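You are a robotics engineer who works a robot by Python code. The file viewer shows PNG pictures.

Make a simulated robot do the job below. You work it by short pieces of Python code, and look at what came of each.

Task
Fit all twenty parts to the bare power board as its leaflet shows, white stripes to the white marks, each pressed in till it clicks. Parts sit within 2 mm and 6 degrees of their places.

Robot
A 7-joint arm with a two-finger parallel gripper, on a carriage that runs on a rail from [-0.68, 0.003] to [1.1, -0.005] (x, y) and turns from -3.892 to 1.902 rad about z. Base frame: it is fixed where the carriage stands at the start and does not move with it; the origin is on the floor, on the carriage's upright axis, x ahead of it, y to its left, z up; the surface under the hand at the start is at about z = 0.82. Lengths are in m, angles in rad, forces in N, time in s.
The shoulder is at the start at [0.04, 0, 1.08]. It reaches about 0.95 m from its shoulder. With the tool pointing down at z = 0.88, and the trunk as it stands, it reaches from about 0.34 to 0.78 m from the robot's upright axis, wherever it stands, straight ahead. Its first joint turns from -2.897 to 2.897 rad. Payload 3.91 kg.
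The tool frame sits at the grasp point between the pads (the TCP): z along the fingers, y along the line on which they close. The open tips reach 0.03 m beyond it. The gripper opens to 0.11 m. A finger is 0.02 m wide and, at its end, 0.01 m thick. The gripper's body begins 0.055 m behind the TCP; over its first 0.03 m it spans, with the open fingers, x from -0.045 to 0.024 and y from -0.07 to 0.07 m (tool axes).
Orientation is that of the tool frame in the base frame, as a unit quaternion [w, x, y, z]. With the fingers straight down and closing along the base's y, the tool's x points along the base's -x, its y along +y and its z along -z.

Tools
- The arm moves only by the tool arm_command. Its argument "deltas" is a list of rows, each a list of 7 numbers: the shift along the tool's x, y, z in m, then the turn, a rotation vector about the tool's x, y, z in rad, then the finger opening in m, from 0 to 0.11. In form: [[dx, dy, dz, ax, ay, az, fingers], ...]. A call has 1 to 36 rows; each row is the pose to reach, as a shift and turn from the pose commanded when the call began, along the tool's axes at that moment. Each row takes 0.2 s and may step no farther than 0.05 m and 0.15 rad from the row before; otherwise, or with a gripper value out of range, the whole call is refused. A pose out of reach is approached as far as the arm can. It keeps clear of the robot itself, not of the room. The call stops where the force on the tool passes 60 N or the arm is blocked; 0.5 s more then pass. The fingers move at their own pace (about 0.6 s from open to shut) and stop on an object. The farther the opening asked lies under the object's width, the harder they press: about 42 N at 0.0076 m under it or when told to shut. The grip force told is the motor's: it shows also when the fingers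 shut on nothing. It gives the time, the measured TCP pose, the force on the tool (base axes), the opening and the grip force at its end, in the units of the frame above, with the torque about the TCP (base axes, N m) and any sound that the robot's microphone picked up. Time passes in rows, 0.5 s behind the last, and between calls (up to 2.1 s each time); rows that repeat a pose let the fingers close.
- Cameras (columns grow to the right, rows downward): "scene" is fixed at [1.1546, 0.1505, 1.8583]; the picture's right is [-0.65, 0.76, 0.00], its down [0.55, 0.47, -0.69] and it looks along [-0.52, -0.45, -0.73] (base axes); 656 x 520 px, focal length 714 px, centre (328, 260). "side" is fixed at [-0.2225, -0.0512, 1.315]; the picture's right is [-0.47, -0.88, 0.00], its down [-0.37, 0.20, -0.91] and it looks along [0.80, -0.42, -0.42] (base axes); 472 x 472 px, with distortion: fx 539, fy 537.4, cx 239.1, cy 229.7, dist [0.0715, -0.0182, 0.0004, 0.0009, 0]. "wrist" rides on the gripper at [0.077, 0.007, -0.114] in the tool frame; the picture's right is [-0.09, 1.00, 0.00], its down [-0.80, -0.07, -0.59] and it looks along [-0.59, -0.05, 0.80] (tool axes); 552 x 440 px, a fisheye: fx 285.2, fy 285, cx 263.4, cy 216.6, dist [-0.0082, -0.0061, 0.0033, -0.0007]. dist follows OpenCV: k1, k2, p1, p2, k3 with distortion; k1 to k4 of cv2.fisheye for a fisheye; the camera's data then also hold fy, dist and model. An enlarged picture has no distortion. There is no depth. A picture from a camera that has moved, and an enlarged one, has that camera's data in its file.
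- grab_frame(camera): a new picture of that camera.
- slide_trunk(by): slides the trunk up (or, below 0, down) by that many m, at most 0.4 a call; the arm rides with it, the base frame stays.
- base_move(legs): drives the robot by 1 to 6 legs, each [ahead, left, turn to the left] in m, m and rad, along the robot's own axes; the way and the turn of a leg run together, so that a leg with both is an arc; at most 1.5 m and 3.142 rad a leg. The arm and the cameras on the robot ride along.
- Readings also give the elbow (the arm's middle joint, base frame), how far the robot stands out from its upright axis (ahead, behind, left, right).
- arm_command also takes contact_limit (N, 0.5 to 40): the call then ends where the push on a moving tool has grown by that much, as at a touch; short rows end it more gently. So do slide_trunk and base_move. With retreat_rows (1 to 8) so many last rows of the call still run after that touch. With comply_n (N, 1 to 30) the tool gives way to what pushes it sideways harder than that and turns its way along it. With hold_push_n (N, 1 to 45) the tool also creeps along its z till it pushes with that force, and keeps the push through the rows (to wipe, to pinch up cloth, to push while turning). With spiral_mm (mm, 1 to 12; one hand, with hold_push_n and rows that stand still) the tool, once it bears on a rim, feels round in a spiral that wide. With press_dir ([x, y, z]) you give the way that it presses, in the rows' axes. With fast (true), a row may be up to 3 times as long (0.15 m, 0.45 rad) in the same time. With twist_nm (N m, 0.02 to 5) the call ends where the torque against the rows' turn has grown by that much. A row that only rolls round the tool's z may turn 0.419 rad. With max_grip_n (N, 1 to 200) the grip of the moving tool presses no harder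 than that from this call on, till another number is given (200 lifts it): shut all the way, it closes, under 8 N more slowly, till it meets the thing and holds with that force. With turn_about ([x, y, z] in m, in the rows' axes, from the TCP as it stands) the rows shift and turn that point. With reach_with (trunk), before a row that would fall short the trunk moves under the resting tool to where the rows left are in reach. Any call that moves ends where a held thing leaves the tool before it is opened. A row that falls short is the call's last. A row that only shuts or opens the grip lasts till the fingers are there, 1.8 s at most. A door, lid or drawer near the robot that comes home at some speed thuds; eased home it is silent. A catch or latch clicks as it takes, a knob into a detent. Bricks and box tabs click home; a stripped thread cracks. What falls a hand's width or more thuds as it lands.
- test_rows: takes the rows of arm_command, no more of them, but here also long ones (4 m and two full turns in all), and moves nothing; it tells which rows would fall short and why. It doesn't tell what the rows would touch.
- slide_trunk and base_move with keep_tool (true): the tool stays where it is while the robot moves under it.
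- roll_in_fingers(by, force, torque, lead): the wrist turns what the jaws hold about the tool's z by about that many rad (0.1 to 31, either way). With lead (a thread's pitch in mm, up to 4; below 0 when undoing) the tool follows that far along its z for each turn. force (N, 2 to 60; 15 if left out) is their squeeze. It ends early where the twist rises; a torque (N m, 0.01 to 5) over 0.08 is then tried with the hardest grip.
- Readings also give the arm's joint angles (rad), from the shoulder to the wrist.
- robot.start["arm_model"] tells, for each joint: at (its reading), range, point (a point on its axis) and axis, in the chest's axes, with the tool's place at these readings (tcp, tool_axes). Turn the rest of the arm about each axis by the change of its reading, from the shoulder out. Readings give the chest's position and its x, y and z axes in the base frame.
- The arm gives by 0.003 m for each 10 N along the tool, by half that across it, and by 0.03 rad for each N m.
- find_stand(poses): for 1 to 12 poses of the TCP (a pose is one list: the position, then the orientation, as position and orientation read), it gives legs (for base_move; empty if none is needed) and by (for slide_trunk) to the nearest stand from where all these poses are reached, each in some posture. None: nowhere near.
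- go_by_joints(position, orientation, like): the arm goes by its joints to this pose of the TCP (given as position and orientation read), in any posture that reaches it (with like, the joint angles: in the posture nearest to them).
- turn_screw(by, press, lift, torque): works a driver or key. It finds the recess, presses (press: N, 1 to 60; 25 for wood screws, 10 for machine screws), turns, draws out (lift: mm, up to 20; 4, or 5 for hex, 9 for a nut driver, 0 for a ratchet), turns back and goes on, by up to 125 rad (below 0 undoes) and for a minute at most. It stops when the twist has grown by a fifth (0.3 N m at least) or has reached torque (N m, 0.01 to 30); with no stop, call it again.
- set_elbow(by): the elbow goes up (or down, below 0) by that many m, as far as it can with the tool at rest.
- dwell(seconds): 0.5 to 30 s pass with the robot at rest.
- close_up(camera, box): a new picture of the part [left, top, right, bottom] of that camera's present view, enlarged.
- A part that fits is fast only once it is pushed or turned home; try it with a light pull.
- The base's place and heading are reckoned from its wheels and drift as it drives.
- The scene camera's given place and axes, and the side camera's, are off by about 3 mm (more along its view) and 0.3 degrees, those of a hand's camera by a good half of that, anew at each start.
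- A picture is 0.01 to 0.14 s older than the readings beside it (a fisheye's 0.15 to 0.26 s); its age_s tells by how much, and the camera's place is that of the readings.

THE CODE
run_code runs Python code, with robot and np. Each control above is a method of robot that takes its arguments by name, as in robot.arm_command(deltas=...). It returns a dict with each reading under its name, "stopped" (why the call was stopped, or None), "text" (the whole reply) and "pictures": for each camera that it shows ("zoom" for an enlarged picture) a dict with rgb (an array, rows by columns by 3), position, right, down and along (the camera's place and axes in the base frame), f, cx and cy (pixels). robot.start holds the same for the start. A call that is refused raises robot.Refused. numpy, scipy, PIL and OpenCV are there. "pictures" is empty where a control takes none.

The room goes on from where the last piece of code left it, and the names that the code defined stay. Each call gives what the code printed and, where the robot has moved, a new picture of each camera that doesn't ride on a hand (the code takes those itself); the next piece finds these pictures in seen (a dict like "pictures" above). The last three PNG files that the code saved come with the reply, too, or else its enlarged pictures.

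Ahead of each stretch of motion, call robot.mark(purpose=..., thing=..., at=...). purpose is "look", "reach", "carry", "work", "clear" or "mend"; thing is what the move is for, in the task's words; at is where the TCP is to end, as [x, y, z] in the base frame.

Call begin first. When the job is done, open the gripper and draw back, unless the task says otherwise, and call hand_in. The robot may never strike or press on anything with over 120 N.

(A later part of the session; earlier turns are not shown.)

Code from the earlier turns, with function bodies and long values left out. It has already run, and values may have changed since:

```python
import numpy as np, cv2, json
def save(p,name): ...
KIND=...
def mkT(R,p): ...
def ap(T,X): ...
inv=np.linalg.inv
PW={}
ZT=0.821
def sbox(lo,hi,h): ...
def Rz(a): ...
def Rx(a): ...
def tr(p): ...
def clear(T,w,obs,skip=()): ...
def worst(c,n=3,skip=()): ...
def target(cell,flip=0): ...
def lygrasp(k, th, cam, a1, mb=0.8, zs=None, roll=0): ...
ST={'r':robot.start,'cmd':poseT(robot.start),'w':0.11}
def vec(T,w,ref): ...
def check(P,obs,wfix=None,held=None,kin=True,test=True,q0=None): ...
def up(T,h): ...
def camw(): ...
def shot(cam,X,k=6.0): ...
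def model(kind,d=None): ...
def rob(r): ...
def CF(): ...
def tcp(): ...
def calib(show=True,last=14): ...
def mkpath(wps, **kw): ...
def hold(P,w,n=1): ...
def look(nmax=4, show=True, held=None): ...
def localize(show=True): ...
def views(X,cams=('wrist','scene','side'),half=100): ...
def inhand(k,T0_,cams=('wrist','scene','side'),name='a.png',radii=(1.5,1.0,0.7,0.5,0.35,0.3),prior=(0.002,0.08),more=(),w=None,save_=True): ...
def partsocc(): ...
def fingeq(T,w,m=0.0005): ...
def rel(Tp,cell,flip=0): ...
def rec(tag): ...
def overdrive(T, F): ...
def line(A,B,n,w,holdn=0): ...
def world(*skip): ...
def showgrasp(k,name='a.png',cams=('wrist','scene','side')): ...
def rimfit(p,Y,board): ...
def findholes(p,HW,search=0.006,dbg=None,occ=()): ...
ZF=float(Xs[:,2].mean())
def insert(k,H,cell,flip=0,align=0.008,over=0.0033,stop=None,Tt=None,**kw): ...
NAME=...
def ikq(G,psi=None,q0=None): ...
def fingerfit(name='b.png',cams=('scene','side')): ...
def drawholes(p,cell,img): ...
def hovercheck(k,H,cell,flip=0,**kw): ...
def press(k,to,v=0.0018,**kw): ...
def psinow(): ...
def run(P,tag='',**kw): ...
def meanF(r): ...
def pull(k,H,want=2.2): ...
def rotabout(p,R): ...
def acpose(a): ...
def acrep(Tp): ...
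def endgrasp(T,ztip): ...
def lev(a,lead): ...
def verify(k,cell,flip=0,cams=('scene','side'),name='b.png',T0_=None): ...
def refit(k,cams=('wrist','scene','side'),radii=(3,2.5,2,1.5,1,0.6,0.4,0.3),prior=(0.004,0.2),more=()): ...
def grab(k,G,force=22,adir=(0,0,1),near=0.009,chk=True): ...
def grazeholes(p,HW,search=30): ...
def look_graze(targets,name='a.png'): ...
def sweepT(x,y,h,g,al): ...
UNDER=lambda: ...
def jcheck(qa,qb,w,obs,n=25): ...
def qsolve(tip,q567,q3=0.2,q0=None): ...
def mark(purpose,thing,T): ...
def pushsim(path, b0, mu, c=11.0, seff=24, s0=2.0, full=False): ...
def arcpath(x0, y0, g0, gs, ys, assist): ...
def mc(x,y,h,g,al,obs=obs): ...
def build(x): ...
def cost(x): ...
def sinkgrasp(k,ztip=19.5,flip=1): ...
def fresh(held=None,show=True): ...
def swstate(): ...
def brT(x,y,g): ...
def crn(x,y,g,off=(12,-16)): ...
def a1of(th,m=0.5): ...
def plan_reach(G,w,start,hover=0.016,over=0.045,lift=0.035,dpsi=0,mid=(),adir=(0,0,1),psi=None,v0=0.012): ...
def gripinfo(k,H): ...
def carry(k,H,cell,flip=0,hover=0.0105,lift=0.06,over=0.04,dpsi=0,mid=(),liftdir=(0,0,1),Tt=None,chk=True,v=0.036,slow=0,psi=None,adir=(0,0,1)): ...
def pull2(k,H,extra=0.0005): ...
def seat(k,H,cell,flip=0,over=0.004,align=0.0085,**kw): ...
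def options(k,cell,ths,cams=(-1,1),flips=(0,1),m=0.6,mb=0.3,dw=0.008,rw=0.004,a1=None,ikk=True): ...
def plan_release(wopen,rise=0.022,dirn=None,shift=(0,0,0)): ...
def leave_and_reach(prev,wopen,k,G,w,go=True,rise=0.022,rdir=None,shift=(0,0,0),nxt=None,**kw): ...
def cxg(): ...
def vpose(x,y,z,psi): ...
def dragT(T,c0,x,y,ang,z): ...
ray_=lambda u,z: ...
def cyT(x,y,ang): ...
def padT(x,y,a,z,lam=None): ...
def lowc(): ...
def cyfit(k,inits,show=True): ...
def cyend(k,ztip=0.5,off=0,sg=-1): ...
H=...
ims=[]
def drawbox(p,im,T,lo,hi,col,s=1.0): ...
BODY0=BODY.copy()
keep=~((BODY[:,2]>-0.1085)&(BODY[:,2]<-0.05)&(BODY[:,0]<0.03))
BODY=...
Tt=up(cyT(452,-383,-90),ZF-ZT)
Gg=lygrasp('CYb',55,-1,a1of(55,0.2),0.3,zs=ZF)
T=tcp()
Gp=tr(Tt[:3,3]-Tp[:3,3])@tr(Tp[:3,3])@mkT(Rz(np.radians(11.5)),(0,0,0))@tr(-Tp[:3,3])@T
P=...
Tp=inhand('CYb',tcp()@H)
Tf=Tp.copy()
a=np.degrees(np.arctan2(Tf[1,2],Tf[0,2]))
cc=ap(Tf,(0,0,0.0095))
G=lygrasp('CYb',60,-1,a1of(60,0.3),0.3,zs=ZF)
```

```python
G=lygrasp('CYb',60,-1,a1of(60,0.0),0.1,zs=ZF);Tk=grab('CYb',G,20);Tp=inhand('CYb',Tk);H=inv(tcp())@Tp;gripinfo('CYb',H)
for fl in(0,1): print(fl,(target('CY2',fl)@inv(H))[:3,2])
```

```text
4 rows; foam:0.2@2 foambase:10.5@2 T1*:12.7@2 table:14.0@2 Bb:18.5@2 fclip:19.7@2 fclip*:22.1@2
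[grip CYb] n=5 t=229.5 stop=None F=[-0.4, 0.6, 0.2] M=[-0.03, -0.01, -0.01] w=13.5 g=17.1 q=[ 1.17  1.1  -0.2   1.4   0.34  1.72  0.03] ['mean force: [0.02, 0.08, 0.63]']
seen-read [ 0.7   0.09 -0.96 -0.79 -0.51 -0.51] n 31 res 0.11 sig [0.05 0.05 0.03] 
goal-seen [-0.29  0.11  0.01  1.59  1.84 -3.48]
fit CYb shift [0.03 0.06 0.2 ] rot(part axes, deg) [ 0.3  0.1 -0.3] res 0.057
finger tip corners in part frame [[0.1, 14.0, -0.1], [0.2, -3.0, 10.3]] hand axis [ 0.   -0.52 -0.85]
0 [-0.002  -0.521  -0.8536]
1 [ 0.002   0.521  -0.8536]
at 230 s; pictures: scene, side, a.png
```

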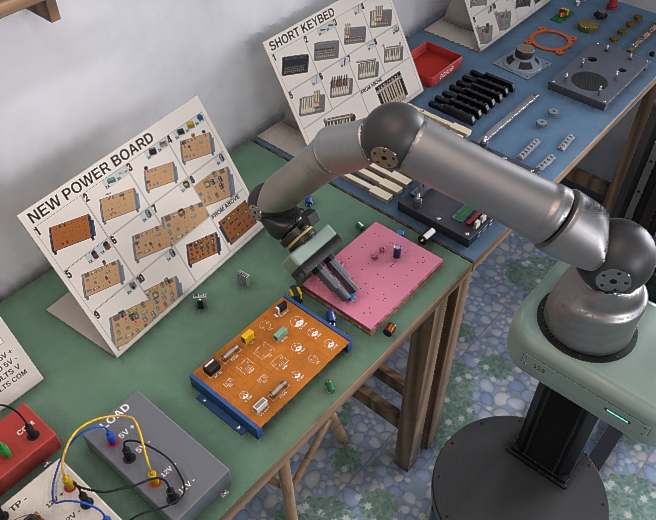

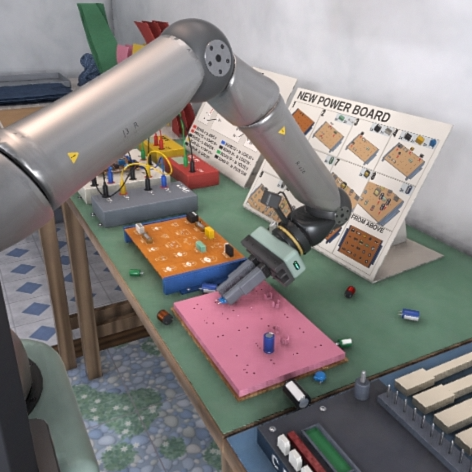

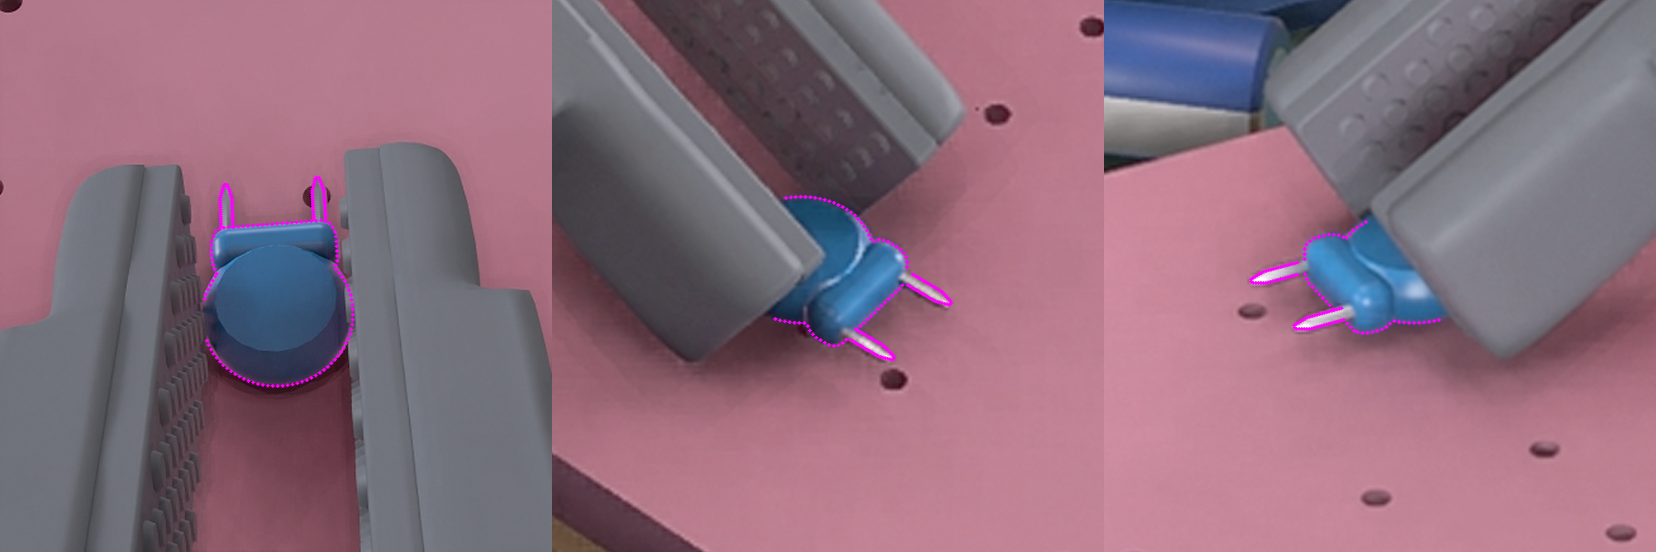

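```python
P,Gp=carry('CYb',H,'CY1',0,lift=0.055,over=0.035)
mark('carry','blue disc capacitor',Gp);r=run(P,'carry CYb');H=hovercheck('CYb',H,'CY1',0);gripinfo('CYb',H)
```

```text
22 rows; held-under:4.5@19 held-board:4.5@19 foam:8.8@0 held-foam:8.8@0 under:10.3@19 board:10.3@19 rail:11.3@19
  ik err 0.0 margin 0.26 joint/row (np.int64(6), 1) [ 0.19  0.81 -0.5   1.76 -0.33  0.37  1.35]
  test: every row is in reach
[carry CYb] n=22 t=234.0 stop=None F=[0.8, 0.6, 0.1] M=[0.0, -0.01, -0.01] w=13.5 g=17.0 q=[ 0.07  0.87 -0.68  1.75  0.08  0.37  1.01] ['mean force: [0.39, -0.11, -0.37]']
seen-read [ 0.86 -0.85 -2.4  -0.82 -0.85 -1.01] n 20 res 0.13 sig [0.06 0.05 0.1 ] 
goal-seen [-0.09  0.58 -0.42 -5.02 -2.97  1.62]
fit CYb shift [ 0.04 -0.22  0.04] rot(part axes, deg) [-1.3  0.2 -0.7] res 0.042
part in place frame: mm [ 0.   -0.65 10.86] deg [-1.   0.4 -0.7]
pin tips off holes [array([-0.04, -0.81,  4.83]), array([-0.04, -0.69,  4.89])]
finger tip corners in part frame [[-0.1, 14.3, 0.1], [0.2, -3.0, 10.2]] hand axis [ 0.01 -0.5  -0.86]
at 234 s; pictures: scene, side, a.png
```

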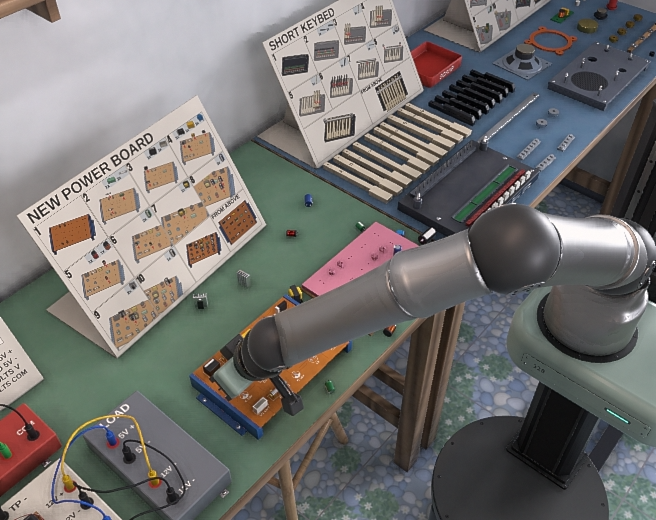

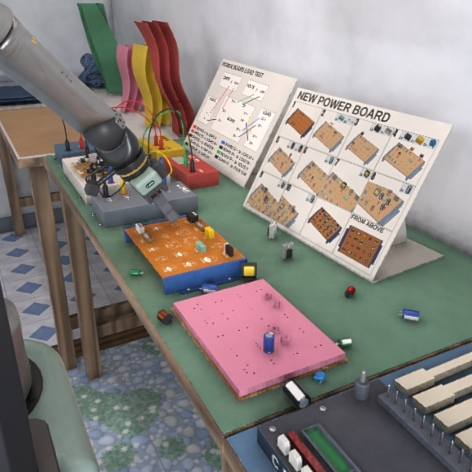

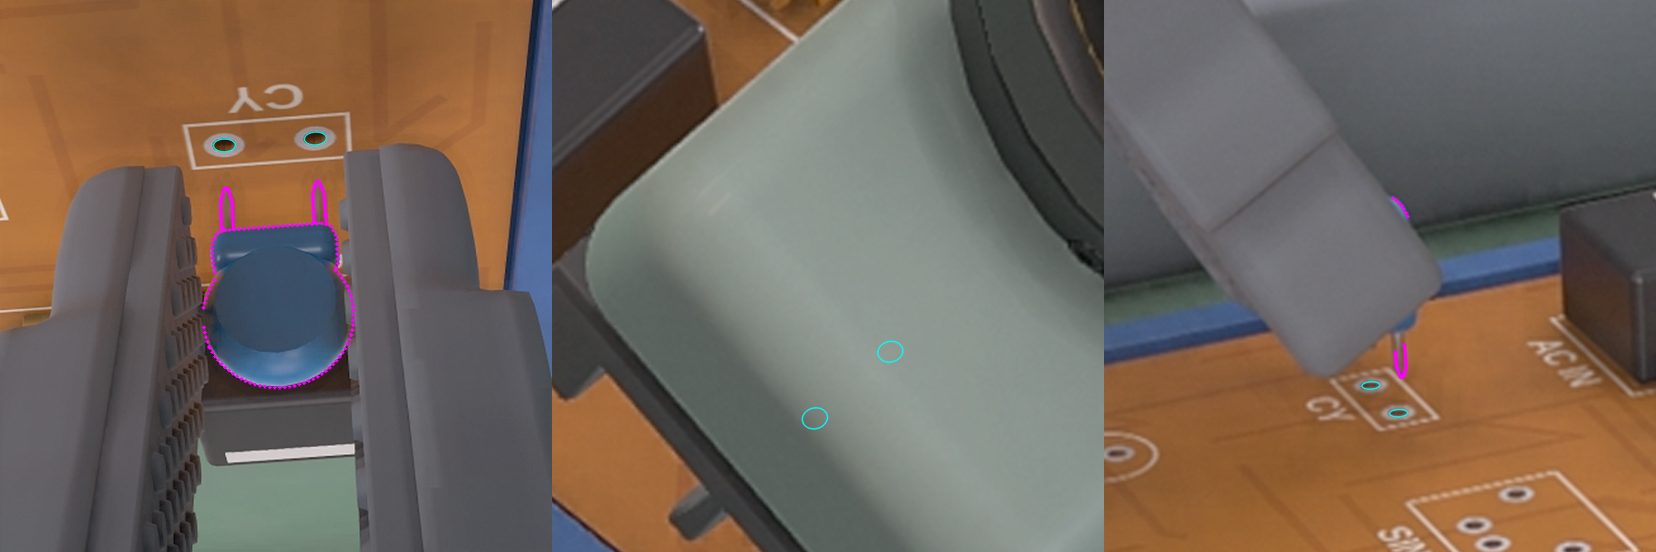

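```python
H=seat('CYb',H,'CY1',0,over=0.0035,align=0.008,Tt=tr((0,-0.0002,0))@target('CY1'));gripinfo('CYb',H)
```

```text
[insert CYb] n=10 t=236.1 stop=None F=[-2.6, 0.1, 10.4] M=[-0.19, 0.14, -0.06] w=13.5 g=16.5 q=[ 0.08  0.89 -0.66  1.76  0.09  0.34  1.01] ['mean force: [-2.41, -0.93, 10.54]', 'heard: snap']
pressed 3.4 mm past, 10.5 N -> rise 3.9
[pull CYb] n=5 t=237.2 stop=None F=[-0.3, 0.0, -0.6] M=[-0.02, -0.01, 0.02] w=13.5 g=16.3 q=[ 0.09  0.88 -0.66  1.76  0.09  0.35  1.  ] ['mean force: [0.64, -0.2, 0.19]']
seen-read [ 0.73 -1.1  -2.29  0.2   1.22  1.84] n 24 res 0.11 sig [0.04 0.03 0.09] 
goal-seen [-0.54 -0.36  0.58  4.73  2.85  3.5 ]
fit CYb shift [0.57 0.   0.1 ] rot(part axes, deg) [-0.5 -3.   2.2] res 0.035
part in place frame: mm [1.13 0.02 0.02] deg [-0.7 -3.2  2. ]
pin tips off holes [array([ 1.45,  0.11, -5.71]), array([ 1.47, -0.22, -6.23])]
SEATED
finger tip corners in part frame [[-0.1, 14.3, 0.2], [0.0, -3.1, 10.1]] hand axis [-0.05 -0.49 -0.87]
at 237 s; pictures: scene, side, a.png
```

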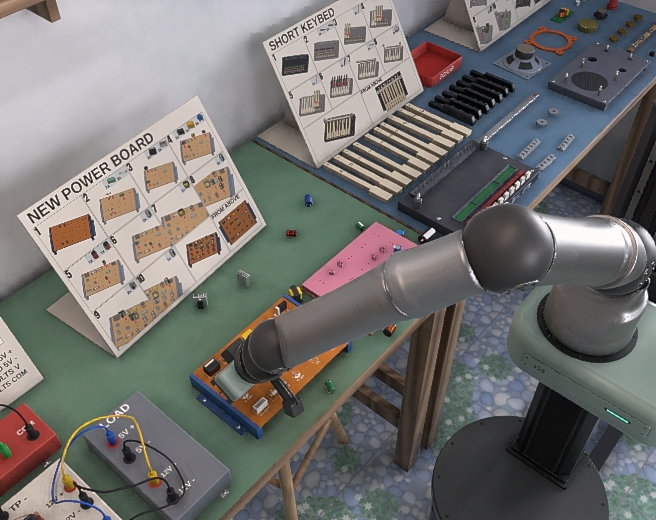

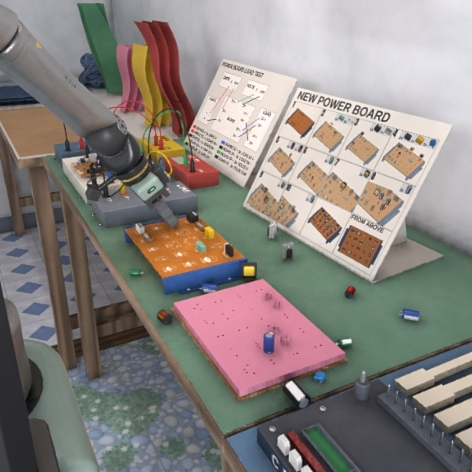

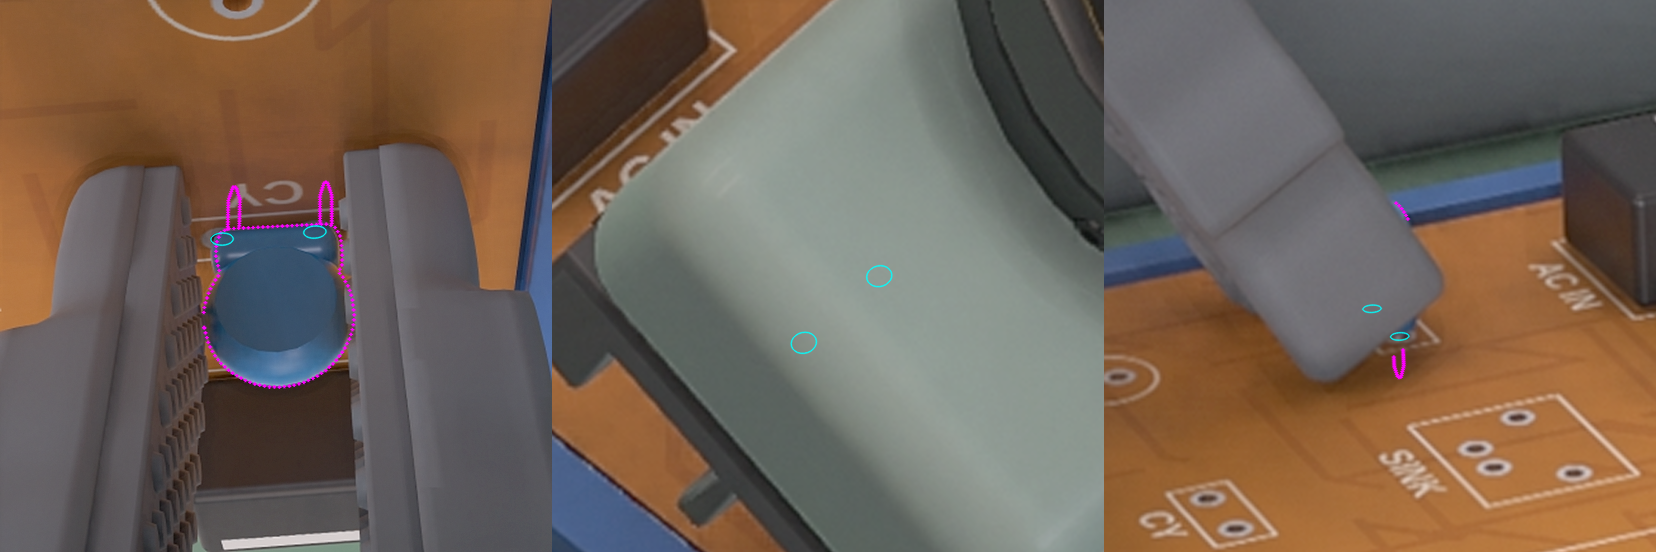

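```python
PW['CYb']=target('CY1',0)
X=ap(PW['CYa'],(0,0,0.0095));print(X,np.degrees(np.arctan2(PW['CYa'][1,2],PW['CYa'][0,2])))
s=cyfit('CYa',[(X[0]*1000,X[1]*1000,-59)]) if False else None
old=PW['CYa'].copy();a0=np.degrees(np.arctan2(old[1,2],old[0,2]))
for x,y in((224,-423),(221,-423),(218,-423),(218,-418),(215,-420)):
    PW['CYa']=cyT(x,y,a0)
    for th in(56,60):
        G=lygrasp('CYa',th,-1,a1of(th,0.2),0.1);print(x,y,th,worst(clear(G,0.022,world('CYa')),5,skip=('table',)),ikq(G)[0])
PW['CYa']=old
for lam,az in((35,a0),(35,-75),(35,-90),(45,-90),(50,-90)):
    G=padT(X[0]*1000,X[1]*1000,az,4.3,lam);print(lam,az,worst(clear(G,0.0,world('CYa')),4,skip=('table',)))
```

```text
[ 0.2411 -0.4225  0.8239] -58.904558227091066
224 -423 56 ['foam:0.3', 'foambase:3.0', 'Ga*:7.2', 'keybed:16.1', 'table*:19.5'] e0.0 m0.51 j6 [ 1.42  1.06 -0.15  1.47 -0.3   1.5  -0.37]
224 -423 60 ['foam:-0.4', 'Ga*:0.7', 'foambase:3.0', 'table*:12.9', 'keybed:16.1'] e0.0 m0.44 j6 [ 1.39  1.11 -0.18  1.43 -0.3   1.57 -0.38]
221 -423 56 ['foam:2.0', 'foambase:5.4', 'Ga*:7.2', 'keybed:13.1', 'keypost:19.2'] e0.0 m0.51 j6 [ 1.42  1.06 -0.15  1.47 -0.31  1.5  -0.37]
221 -423 60 ['foam:0.3', 'Ga*:0.7', 'foambase:5.2', 'table*:12.9', 'keybed:13.1'] e0.0 m0.44 j6 [ 1.4   1.11 -0.18  1.43 -0.3   1.56 -0.38]
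218 -423 56 ['foam:2.0', 'Ga*:7.2', 'foambase:7.8', 'keybed:10.1', 'keypost:16.2'] e0.0 m0.51 j6 [ 1.42  1.06 -0.16  1.47 -0.31  1.5  -0.37]
218 -423 60 ['foam:0.3', 'Ga*:0.7', 'foambase:7.4', 'keybed:10.1', 'table*:12.9'] e0.0 m0.44 j6 [ 1.4   1.11 -0.18  1.43 -0.31  1.56 -0.39]
218 -418 56 ['foam:2.0', 'Ga*:7.0', 'foambase:7.8', 'keybed:10.1', 'keypost:17.4'] e0.0 m0.52 j6 [ 1.42  1.05 -0.15  1.5  -0.31  1.49 -0.37]
218 -418 60 ['foam:0.3', 'Ga*:0.5', 'foambase:7.4', 'keybed:10.1', 'table*:12.9'] e0.0 m0.46 j6 [ 1.4   1.1  -0.18  1.45 -0.31  1.55 -0.38]
215 -420 56 ['foam:3.6', 'keybed:7.1', 'Ga*:7.2', 'foambase:10.1', 'keypost:13.9'] e0.0 m0.52 j6 [ 1.43  1.06 -0.15  1.49 -0.31  1.49 -0.37]
215 -420 60 ['Ga*:0.9', 'foam:2.5', 'keybed:7.1', 'foambase:9.6', 'table*:12.9'] e0.0 m0.45 j6 [ 1.41  1.1  -0.18  1.44 -0.31  1.55 -0.38]
35 -58.904558227091066 ['foam:0.2', 'foambase:0.8', 'K:23.8', 'keybed:38.9']
35 -75 ['foam:0.7', 'foambase:0.8', 'K:26.2', 'keybed:41.9']
35 -90 ['foambase:0.8', 'foam:2.0', 'K:26.2', 'keypins*:29.0']
45 -90 ['foambase:0.8', 'foam:2.0', 'keypins*:28.6', 'K:28.8']
50 -90 ['foambase:0.8', 'foam:2.0', 'keypins*:28.9', 'Ga*:29.5']
at 237 s; pictures: none, as the robot has not moved
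```

```python
G=padT(239.6,-422.5,-80,5.6,42);print(worst(clear(G,0.0,world('CYa')),4))
leave_and_reach('CYb',0.021,'CYa',G,0.0,hover=0.011,lift=0.03,over=0.05,mid=[dict(T=vpose(0.45,-0.42,0.915,-np.pi/2),w=0.0,r=0.1)]);lowc()
s=cyfit('CYa',[(241.1,-422.5,-59)]);Tv,ims=verify('CYb','CY1',0)
```

```text
['foambase:2.1', 'foam:2.4', 'table:5.6', 'K:28.3']
28 rows; under:0.5@0 board:0.5@0 rail:4.2@0 foam:4.7@25 CYa:10.7@25 foambase:13.1@25 table:16.6@25
  ik err 0.0 margin 0.53 joint/row (np.int64(4), 12) [ 1.53  0.91 -0.12  1.58 -0.07  1.37 -0.21]
  test: every row is in reach
23 rows; foam:4.7@20 CYa:10.7@20 foambase:13.1@20 table:16.6@20 K:31.9@20 rail:37.7@0 under:39.3@0
[release] n=5 t=238.9 stop=None F=[0.5, 0.6, -0.2] M=[0.01, 0.03, 0.0] w=20.9 g=0.1 q=[ 0.08  0.84 -0.68  1.76  0.08  0.38  0.99] []
[to CYa] n=23 t=243.6 stop=None F=[-0.6, 1.2, -0.3] M=[0.01, 0.01, 0.01] w=0.0 g=29.9 q=[ 1.36  0.94 -0.37  1.59  0.1   1.36 -0.36] ['mean force: [0.01, -0.52, 0.17]']
seen-read [ 0.05 -0.05 -1.91 -1.   -0.84 -0.37] n 24 res 0.11 sig [0.13 0.05 0.17] 
goal-seen [-0.45 -0.52  0.04  7.77  0.94  1.52]
low corner [ 240.1 -422.2   16.5] roll -0.02
[ 241.  -422.5  -59.1] 0.0031 [-0.  1. -0.] 0.051
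part in place frame: mm [0.6  0.32 0.1 ] deg [ 1.  -0.5  0.6]
at 244 s; pictures: scene, side, a.png, b.png
```

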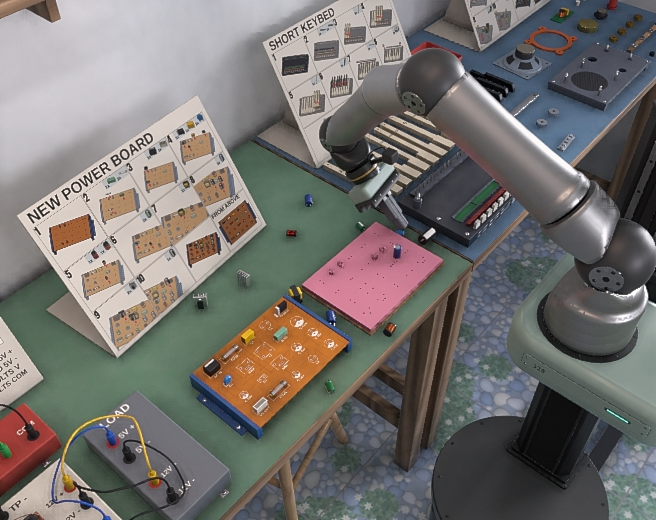

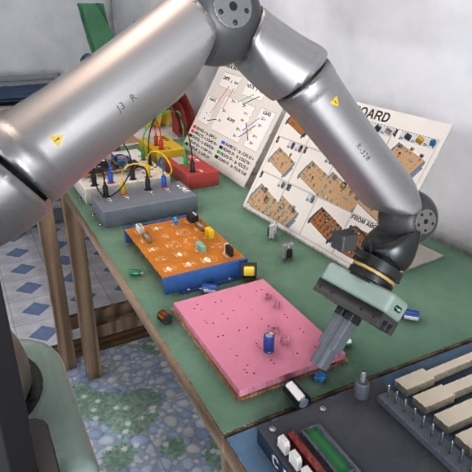

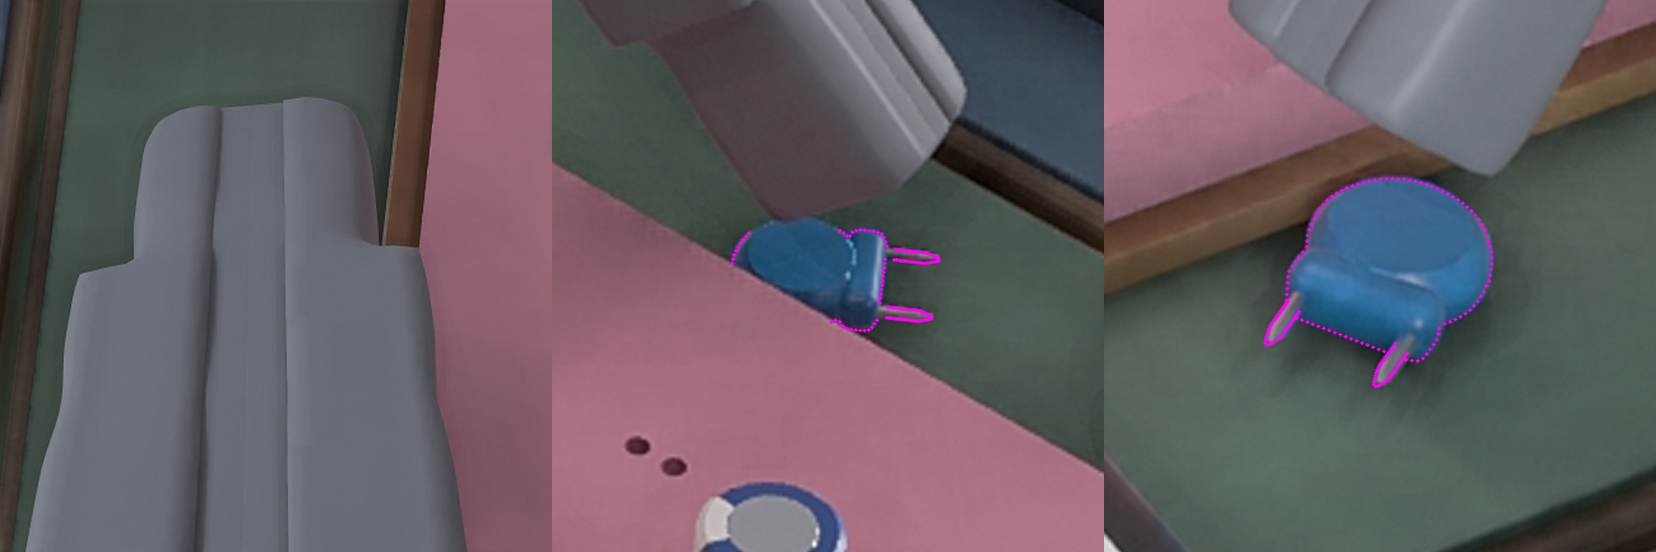

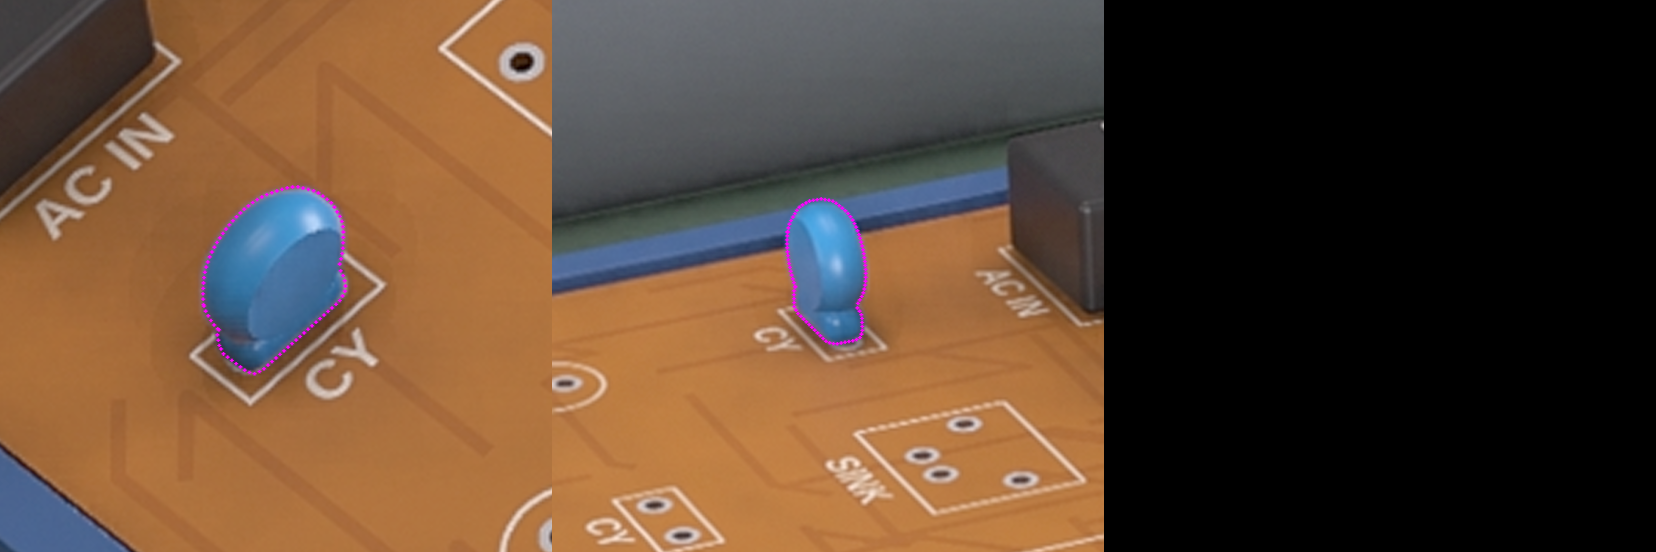

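```python
W=[(239.8,-422.5,-80,7.0),(239.8,-422.5,-80,4.3),(217,-422.5,-80,4.3)]
wps=[dict(T=padT(*w_,42),r=0.0005) for w_ in W];wps[0].update(v=0.005);wps[1].update(v=0.0014);wps[2].update(v=0.005)
P=hold(mkpath(wps,v0=0.002,vend=0.002),0.0,1);check(P,world('CYa'),test=False)
mark('work','blue disc capacitor',wps[-1]['T']);r=run(P,'drag CYa')
PW['CYa']=cyT(219,-422.5,-59);G=lygrasp('CYa',57,-1,a1of(57,0.1),0.1);s0=vec(ST['goal'],0,psinow())
P=hold(mkpath([dict(T=up(ST['goal'],0.009),r=0.004,v=0.006,w=0.0),dict(T=up(G,0.013),w=0.023,r=0.001),dict(T=up(G,0.010),v=0.0016)],start=s0,v0=0.003,vend=0.001),0.023,2)
check(P,world());mark('reach','blue disc capacitor',G);r=run(P,'over CYa',base=ST['goal']);look()
s=cyfit('CYa',[(219,-422.5,-59),(221,-422.5,-65)]);G=lygrasp('CYa',57,-1,a1of(57,0.1),0.1);print(worst(clear(G,0.023,world('CYa')),5))
```

```text
10 rows; foambase:0.8@3 foam:2.2@2 table:4.3@4 keybed:19.3@8 keypost:23.6@8 K:26.3@6 keypins*:27.7@8
  ik err 0.0 margin 0.65 joint/row (np.int64(6), 0) [ 1.49  0.95 -0.24  1.57 -0.02  1.34 -0.3 ]
[drag CYa] n=10 t=245.8 stop=None F=[3.5, 0.1, 7.1] M=[0.07, -0.1, -0.05] w=0.0 g=30.4 q=[ 1.4   0.97 -0.38  1.57  0.09  1.35 -0.39] []
12 rows; CYa:3.9@0 keybed:8.7@1 foam:9.6@9 table:9.7@0 foambase:12.9@9 keypost:13.2@1 Ga*:15.5@9
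  ik err 0.0 margin 0.50 joint/row (np.int64(6), 11) [ 1.37  1.06 -0.24  1.47 -0.26  1.51 -0.42]
  test: every row is in reach
[over CYa] n=12 t=248.3 stop=None F=[-0.7, 0.8, -0.4] M=[-0.01, 0.01, -0.01] w=22.9 g=0.0 q=[ 1.28  1.09 -0.38  1.47 -0.16  1.5  -0.51] ['mean force: [-0.34, 0.02, -0.19]']
seen-read [-0.79  0.21 -1.54  0.21  0.3  -0.27] n 23 res 0.11 sig [0.12 0.05 0.16] 
goal-seen [ 0.01  0.34 -0.05 -5.5   0.32 -0.06]
[ 220.5 -422.3  -58.7] 0.0032 [ 0.02  1.   -0.02] 0.071
[ 220.6 -422.3  -58.7] 0.0032 [ 0.02  1.   -0.02] 0.072
['table:0.1', 'foam:1.6', 'foambase:5.4', 'Ga*:5.5', 'keybed:12.2']
at 248 s; pictures: scene, side, a.png
```

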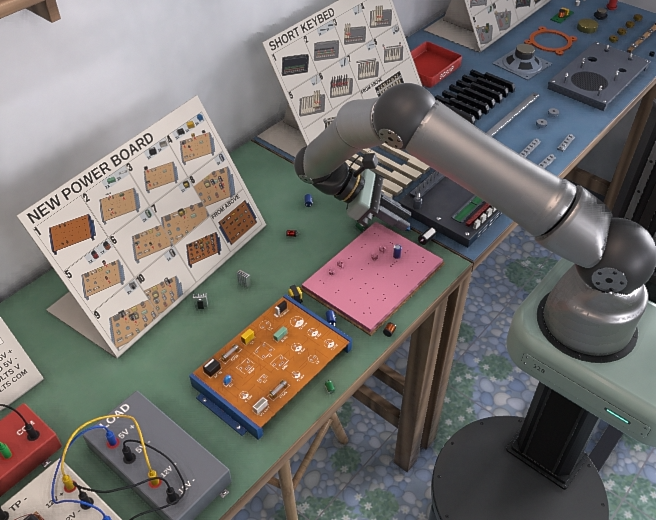

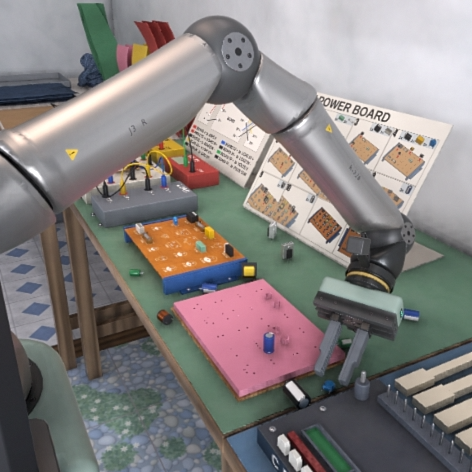

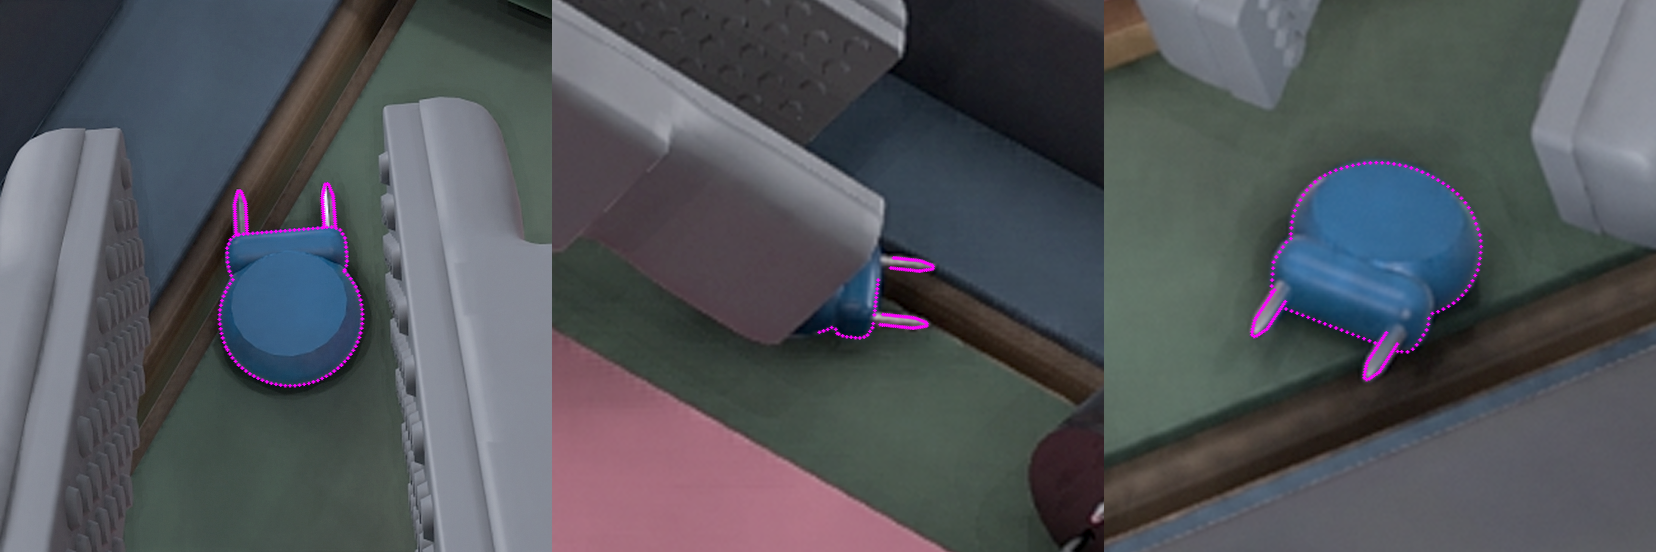

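```python
G=lygrasp('CYa',58,-1,a1of(58,0.0),0.3);Tk=grab('CYa',G,20);Tp=inhand('CYa',Tk);H=inv(tcp())@Tp;gripinfo('CYa',H)
for fl in(0,1): print(fl,(target('CY2',fl)@inv(H))[:3,2])
P,Gp=carry('CYa',H,'CY2',0,lift=0.07,over=0.04)
```

```text
4 rows; table:0.3@2 foam:1.3@2 Ga*:4.1@2 foambase:5.5@2 keybed:12.1@1 table*:16.4@2 keypost:18.1@0
[grip CYa] n=5 t=250.1 stop=None F=[0.0, 0.1, -0.2] M=[0.02, -0.02, 0.0] w=13.7 g=19.7 q=[ 1.27  1.11 -0.38  1.47 -0.16  1.49 -0.5 ] ['mean force: [0.16, -0.21, 0.1]']
seen-read [-1.23 -0.32 -1.12 -0.49 -0.3  -0.22] n 19 res 0.15 sig [0.13 0.05 0.16] 
goal-seen [ 0.43 -0.89 -0.01  5.98 -1.99 -2.71]
fit CYa shift [-0.22 -0.13  0.28] rot(part axes, deg) [1.1 0.3 1.2] res 0.07
finger tip corners in part frame [[0.5, 13.9, -1.2], [0.1, -2.8, 9.8]] hand axis [-0.01 -0.55 -0.84]
0 [-0.0137 -0.5499 -0.8351]
1 [ 0.0137  0.5499 -0.8351]
23 rows; held-under:4.5@20 held-board:4.5@20 held-table:8.8@0 table:9.0@0 under:9.2@20 board:9.2@20 foam:10.3@0
  ik err 0.0 margin 0.47 joint/row (np.int64(6), 2) [ 0.06  0.75 -0.58  1.97 -0.52  0.28  1.61]
  test: every row is in reach
at 250 s; pictures: scene, side, a.png
```

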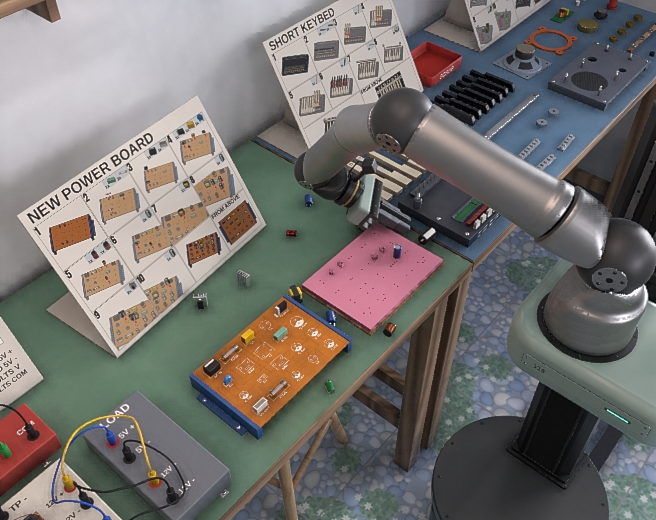

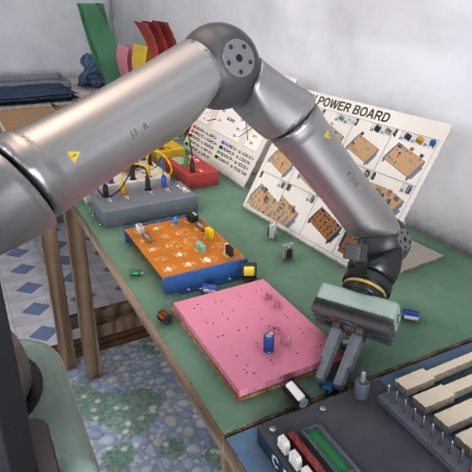

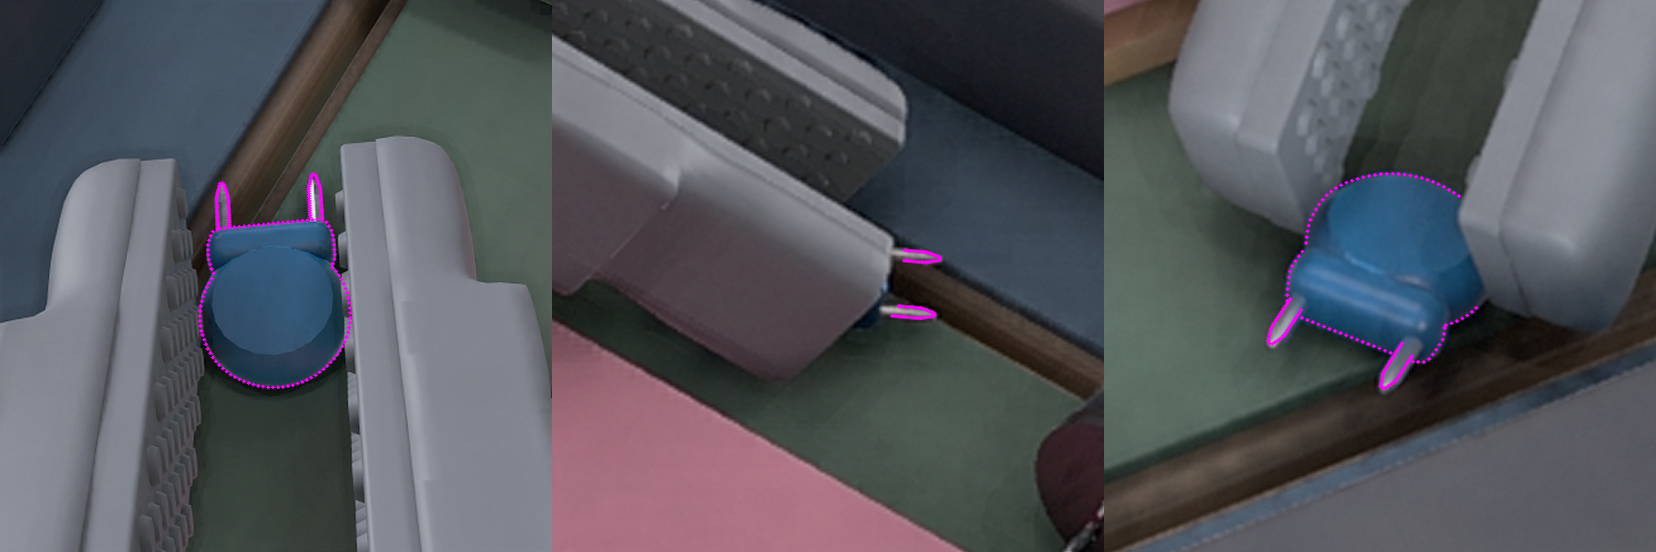

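```python
mark('carry','blue disc capacitor',Gp);r=run(P,'carry CYa');H=hovercheck('CYa',H,'CY2',0);gripinfo('CYa',H)
```

```text
[carry CYa] n=23 t=254.8 stop=None F=[-0.4, -0.2, 1.2] M=[0.01, -0.02, -0.01] w=13.7 g=19.9 q=[-0.05  0.82 -0.74  1.96 -0.04  0.26  1.19] ['mean force: [-0.28, -0.09, 0.23]']
seen-read [ 2.29 -2.03 -0.87 -0.59 -2.3  -0.78] n 19 res 0.13 sig [0.05 0.04 0.07] 
goal-seen [-0.95  2.72 -0.38 -0.96  0.24  2.54]
fit CYa shift [ 0.03 -0.18  0.06] rot(part axes, deg) [ 0.1  0.1 -1.3] res 0.051
part in place frame: mm [ 0.95 -2.86 10.92] deg [ 0.1  0.  -1.5]
pin tips off holes [array([ 0.95, -2.97,  4.91]), array([ 0.95, -2.73,  4.92])]
finger tip corners in part frame [[0.2, 14.1, -1.3], [0.1, -2.6, 9.7]] hand axis [ 0.   -0.55 -0.83]
at 255 s; pictures: scene, side, a.png
```

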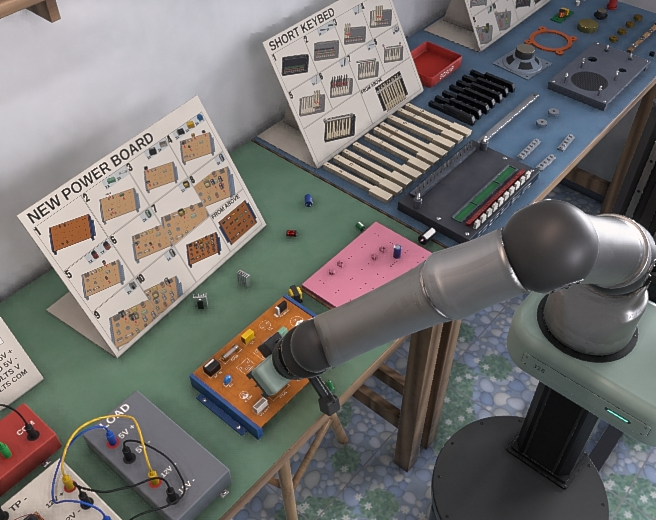

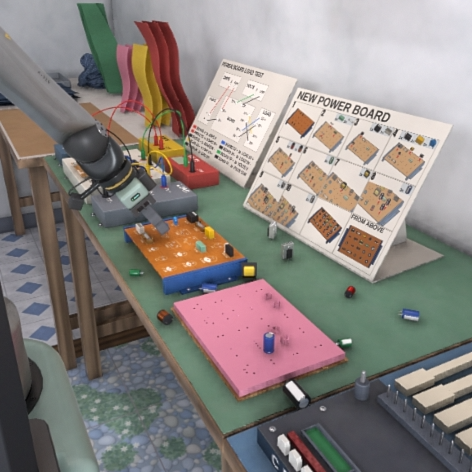

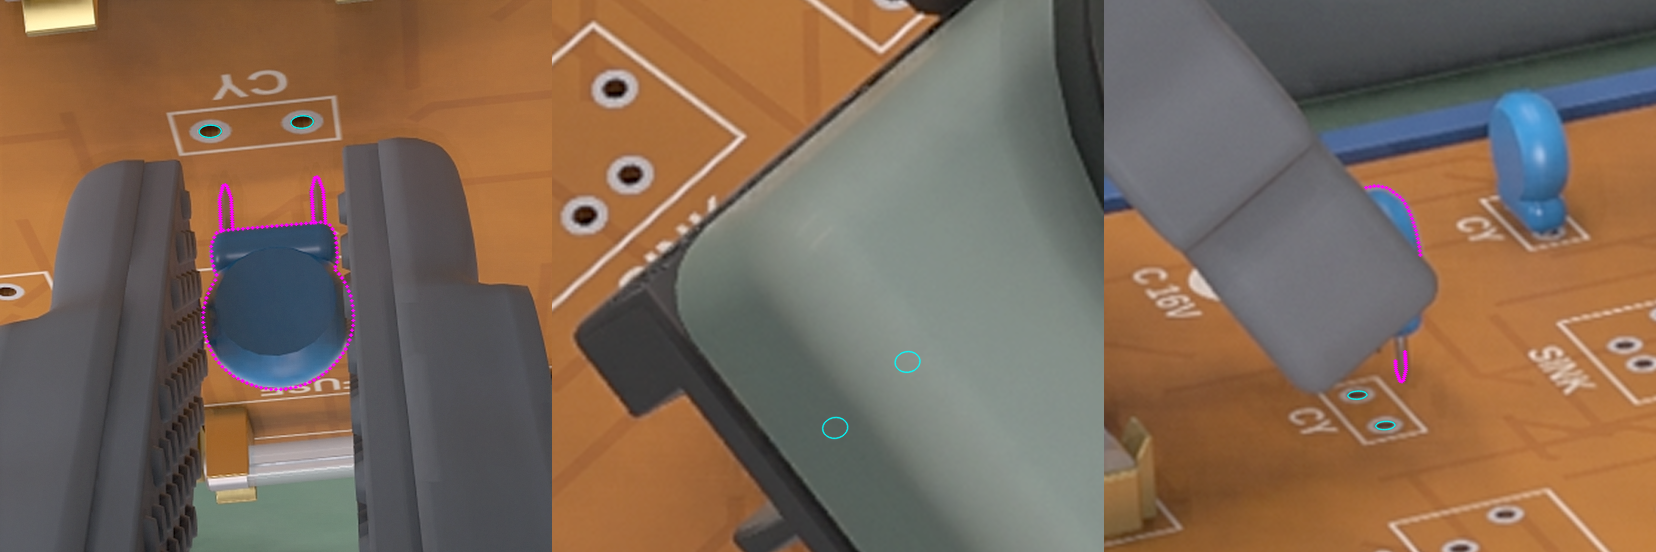

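```python
Tt=target('CY2',0)@mkT(Rx(np.radians(3.5)),(0,-0.0002,0))
def approach(k,H,cell,flip=0,h=0.0076,Tt=None):
    Gp=(target(cell,flip) if Tt is None else Tt)@inv(H);mark('carry',NAME[KIND[k]],Gp)
    P=hold(mkpath([dict(T=up(Gp,h),v=0.002)],v0=0.002,vend=0.001),ST['w'],2);run(P,'approach '+k);return hovercheck(k,H,cell,flip)
H=approach('CYa',H,'CY2',0,Tt=Tt)
```

```text
[approach CYa] n=12 t=257.5 stop=None F=[0.3, 0.9, -0.5] M=[0.05, -0.03, 0.01] w=13.7 g=19.8 q=[ 0.03  0.77 -0.66  1.96 -0.04  0.26  1.13] ['mean force: [-0.3, 0.03, -0.08]']
seen-read [ 1.26 -2.42 -1.6  -0.23 -1.73 -0.12] n 20 res 0.17 sig [0.05 0.05 0.11] 
goal-seen [-0.85 -1.3  -0.22 -3.56  2.85  0.25]
fit CYa shift [-0.09  0.64  0.97] rot(part axes, deg) [-4.4  0.5  1. ] res 0.044
part in place frame: mm [0.83 1.86 8.71] deg [-0.7  0.3  1. ]
pin tips off holes [array([0.8 , 1.86, 2.69]), array([0.8 , 1.7 , 2.74])]
at 258 s; pictures: scene, side, a.png
```

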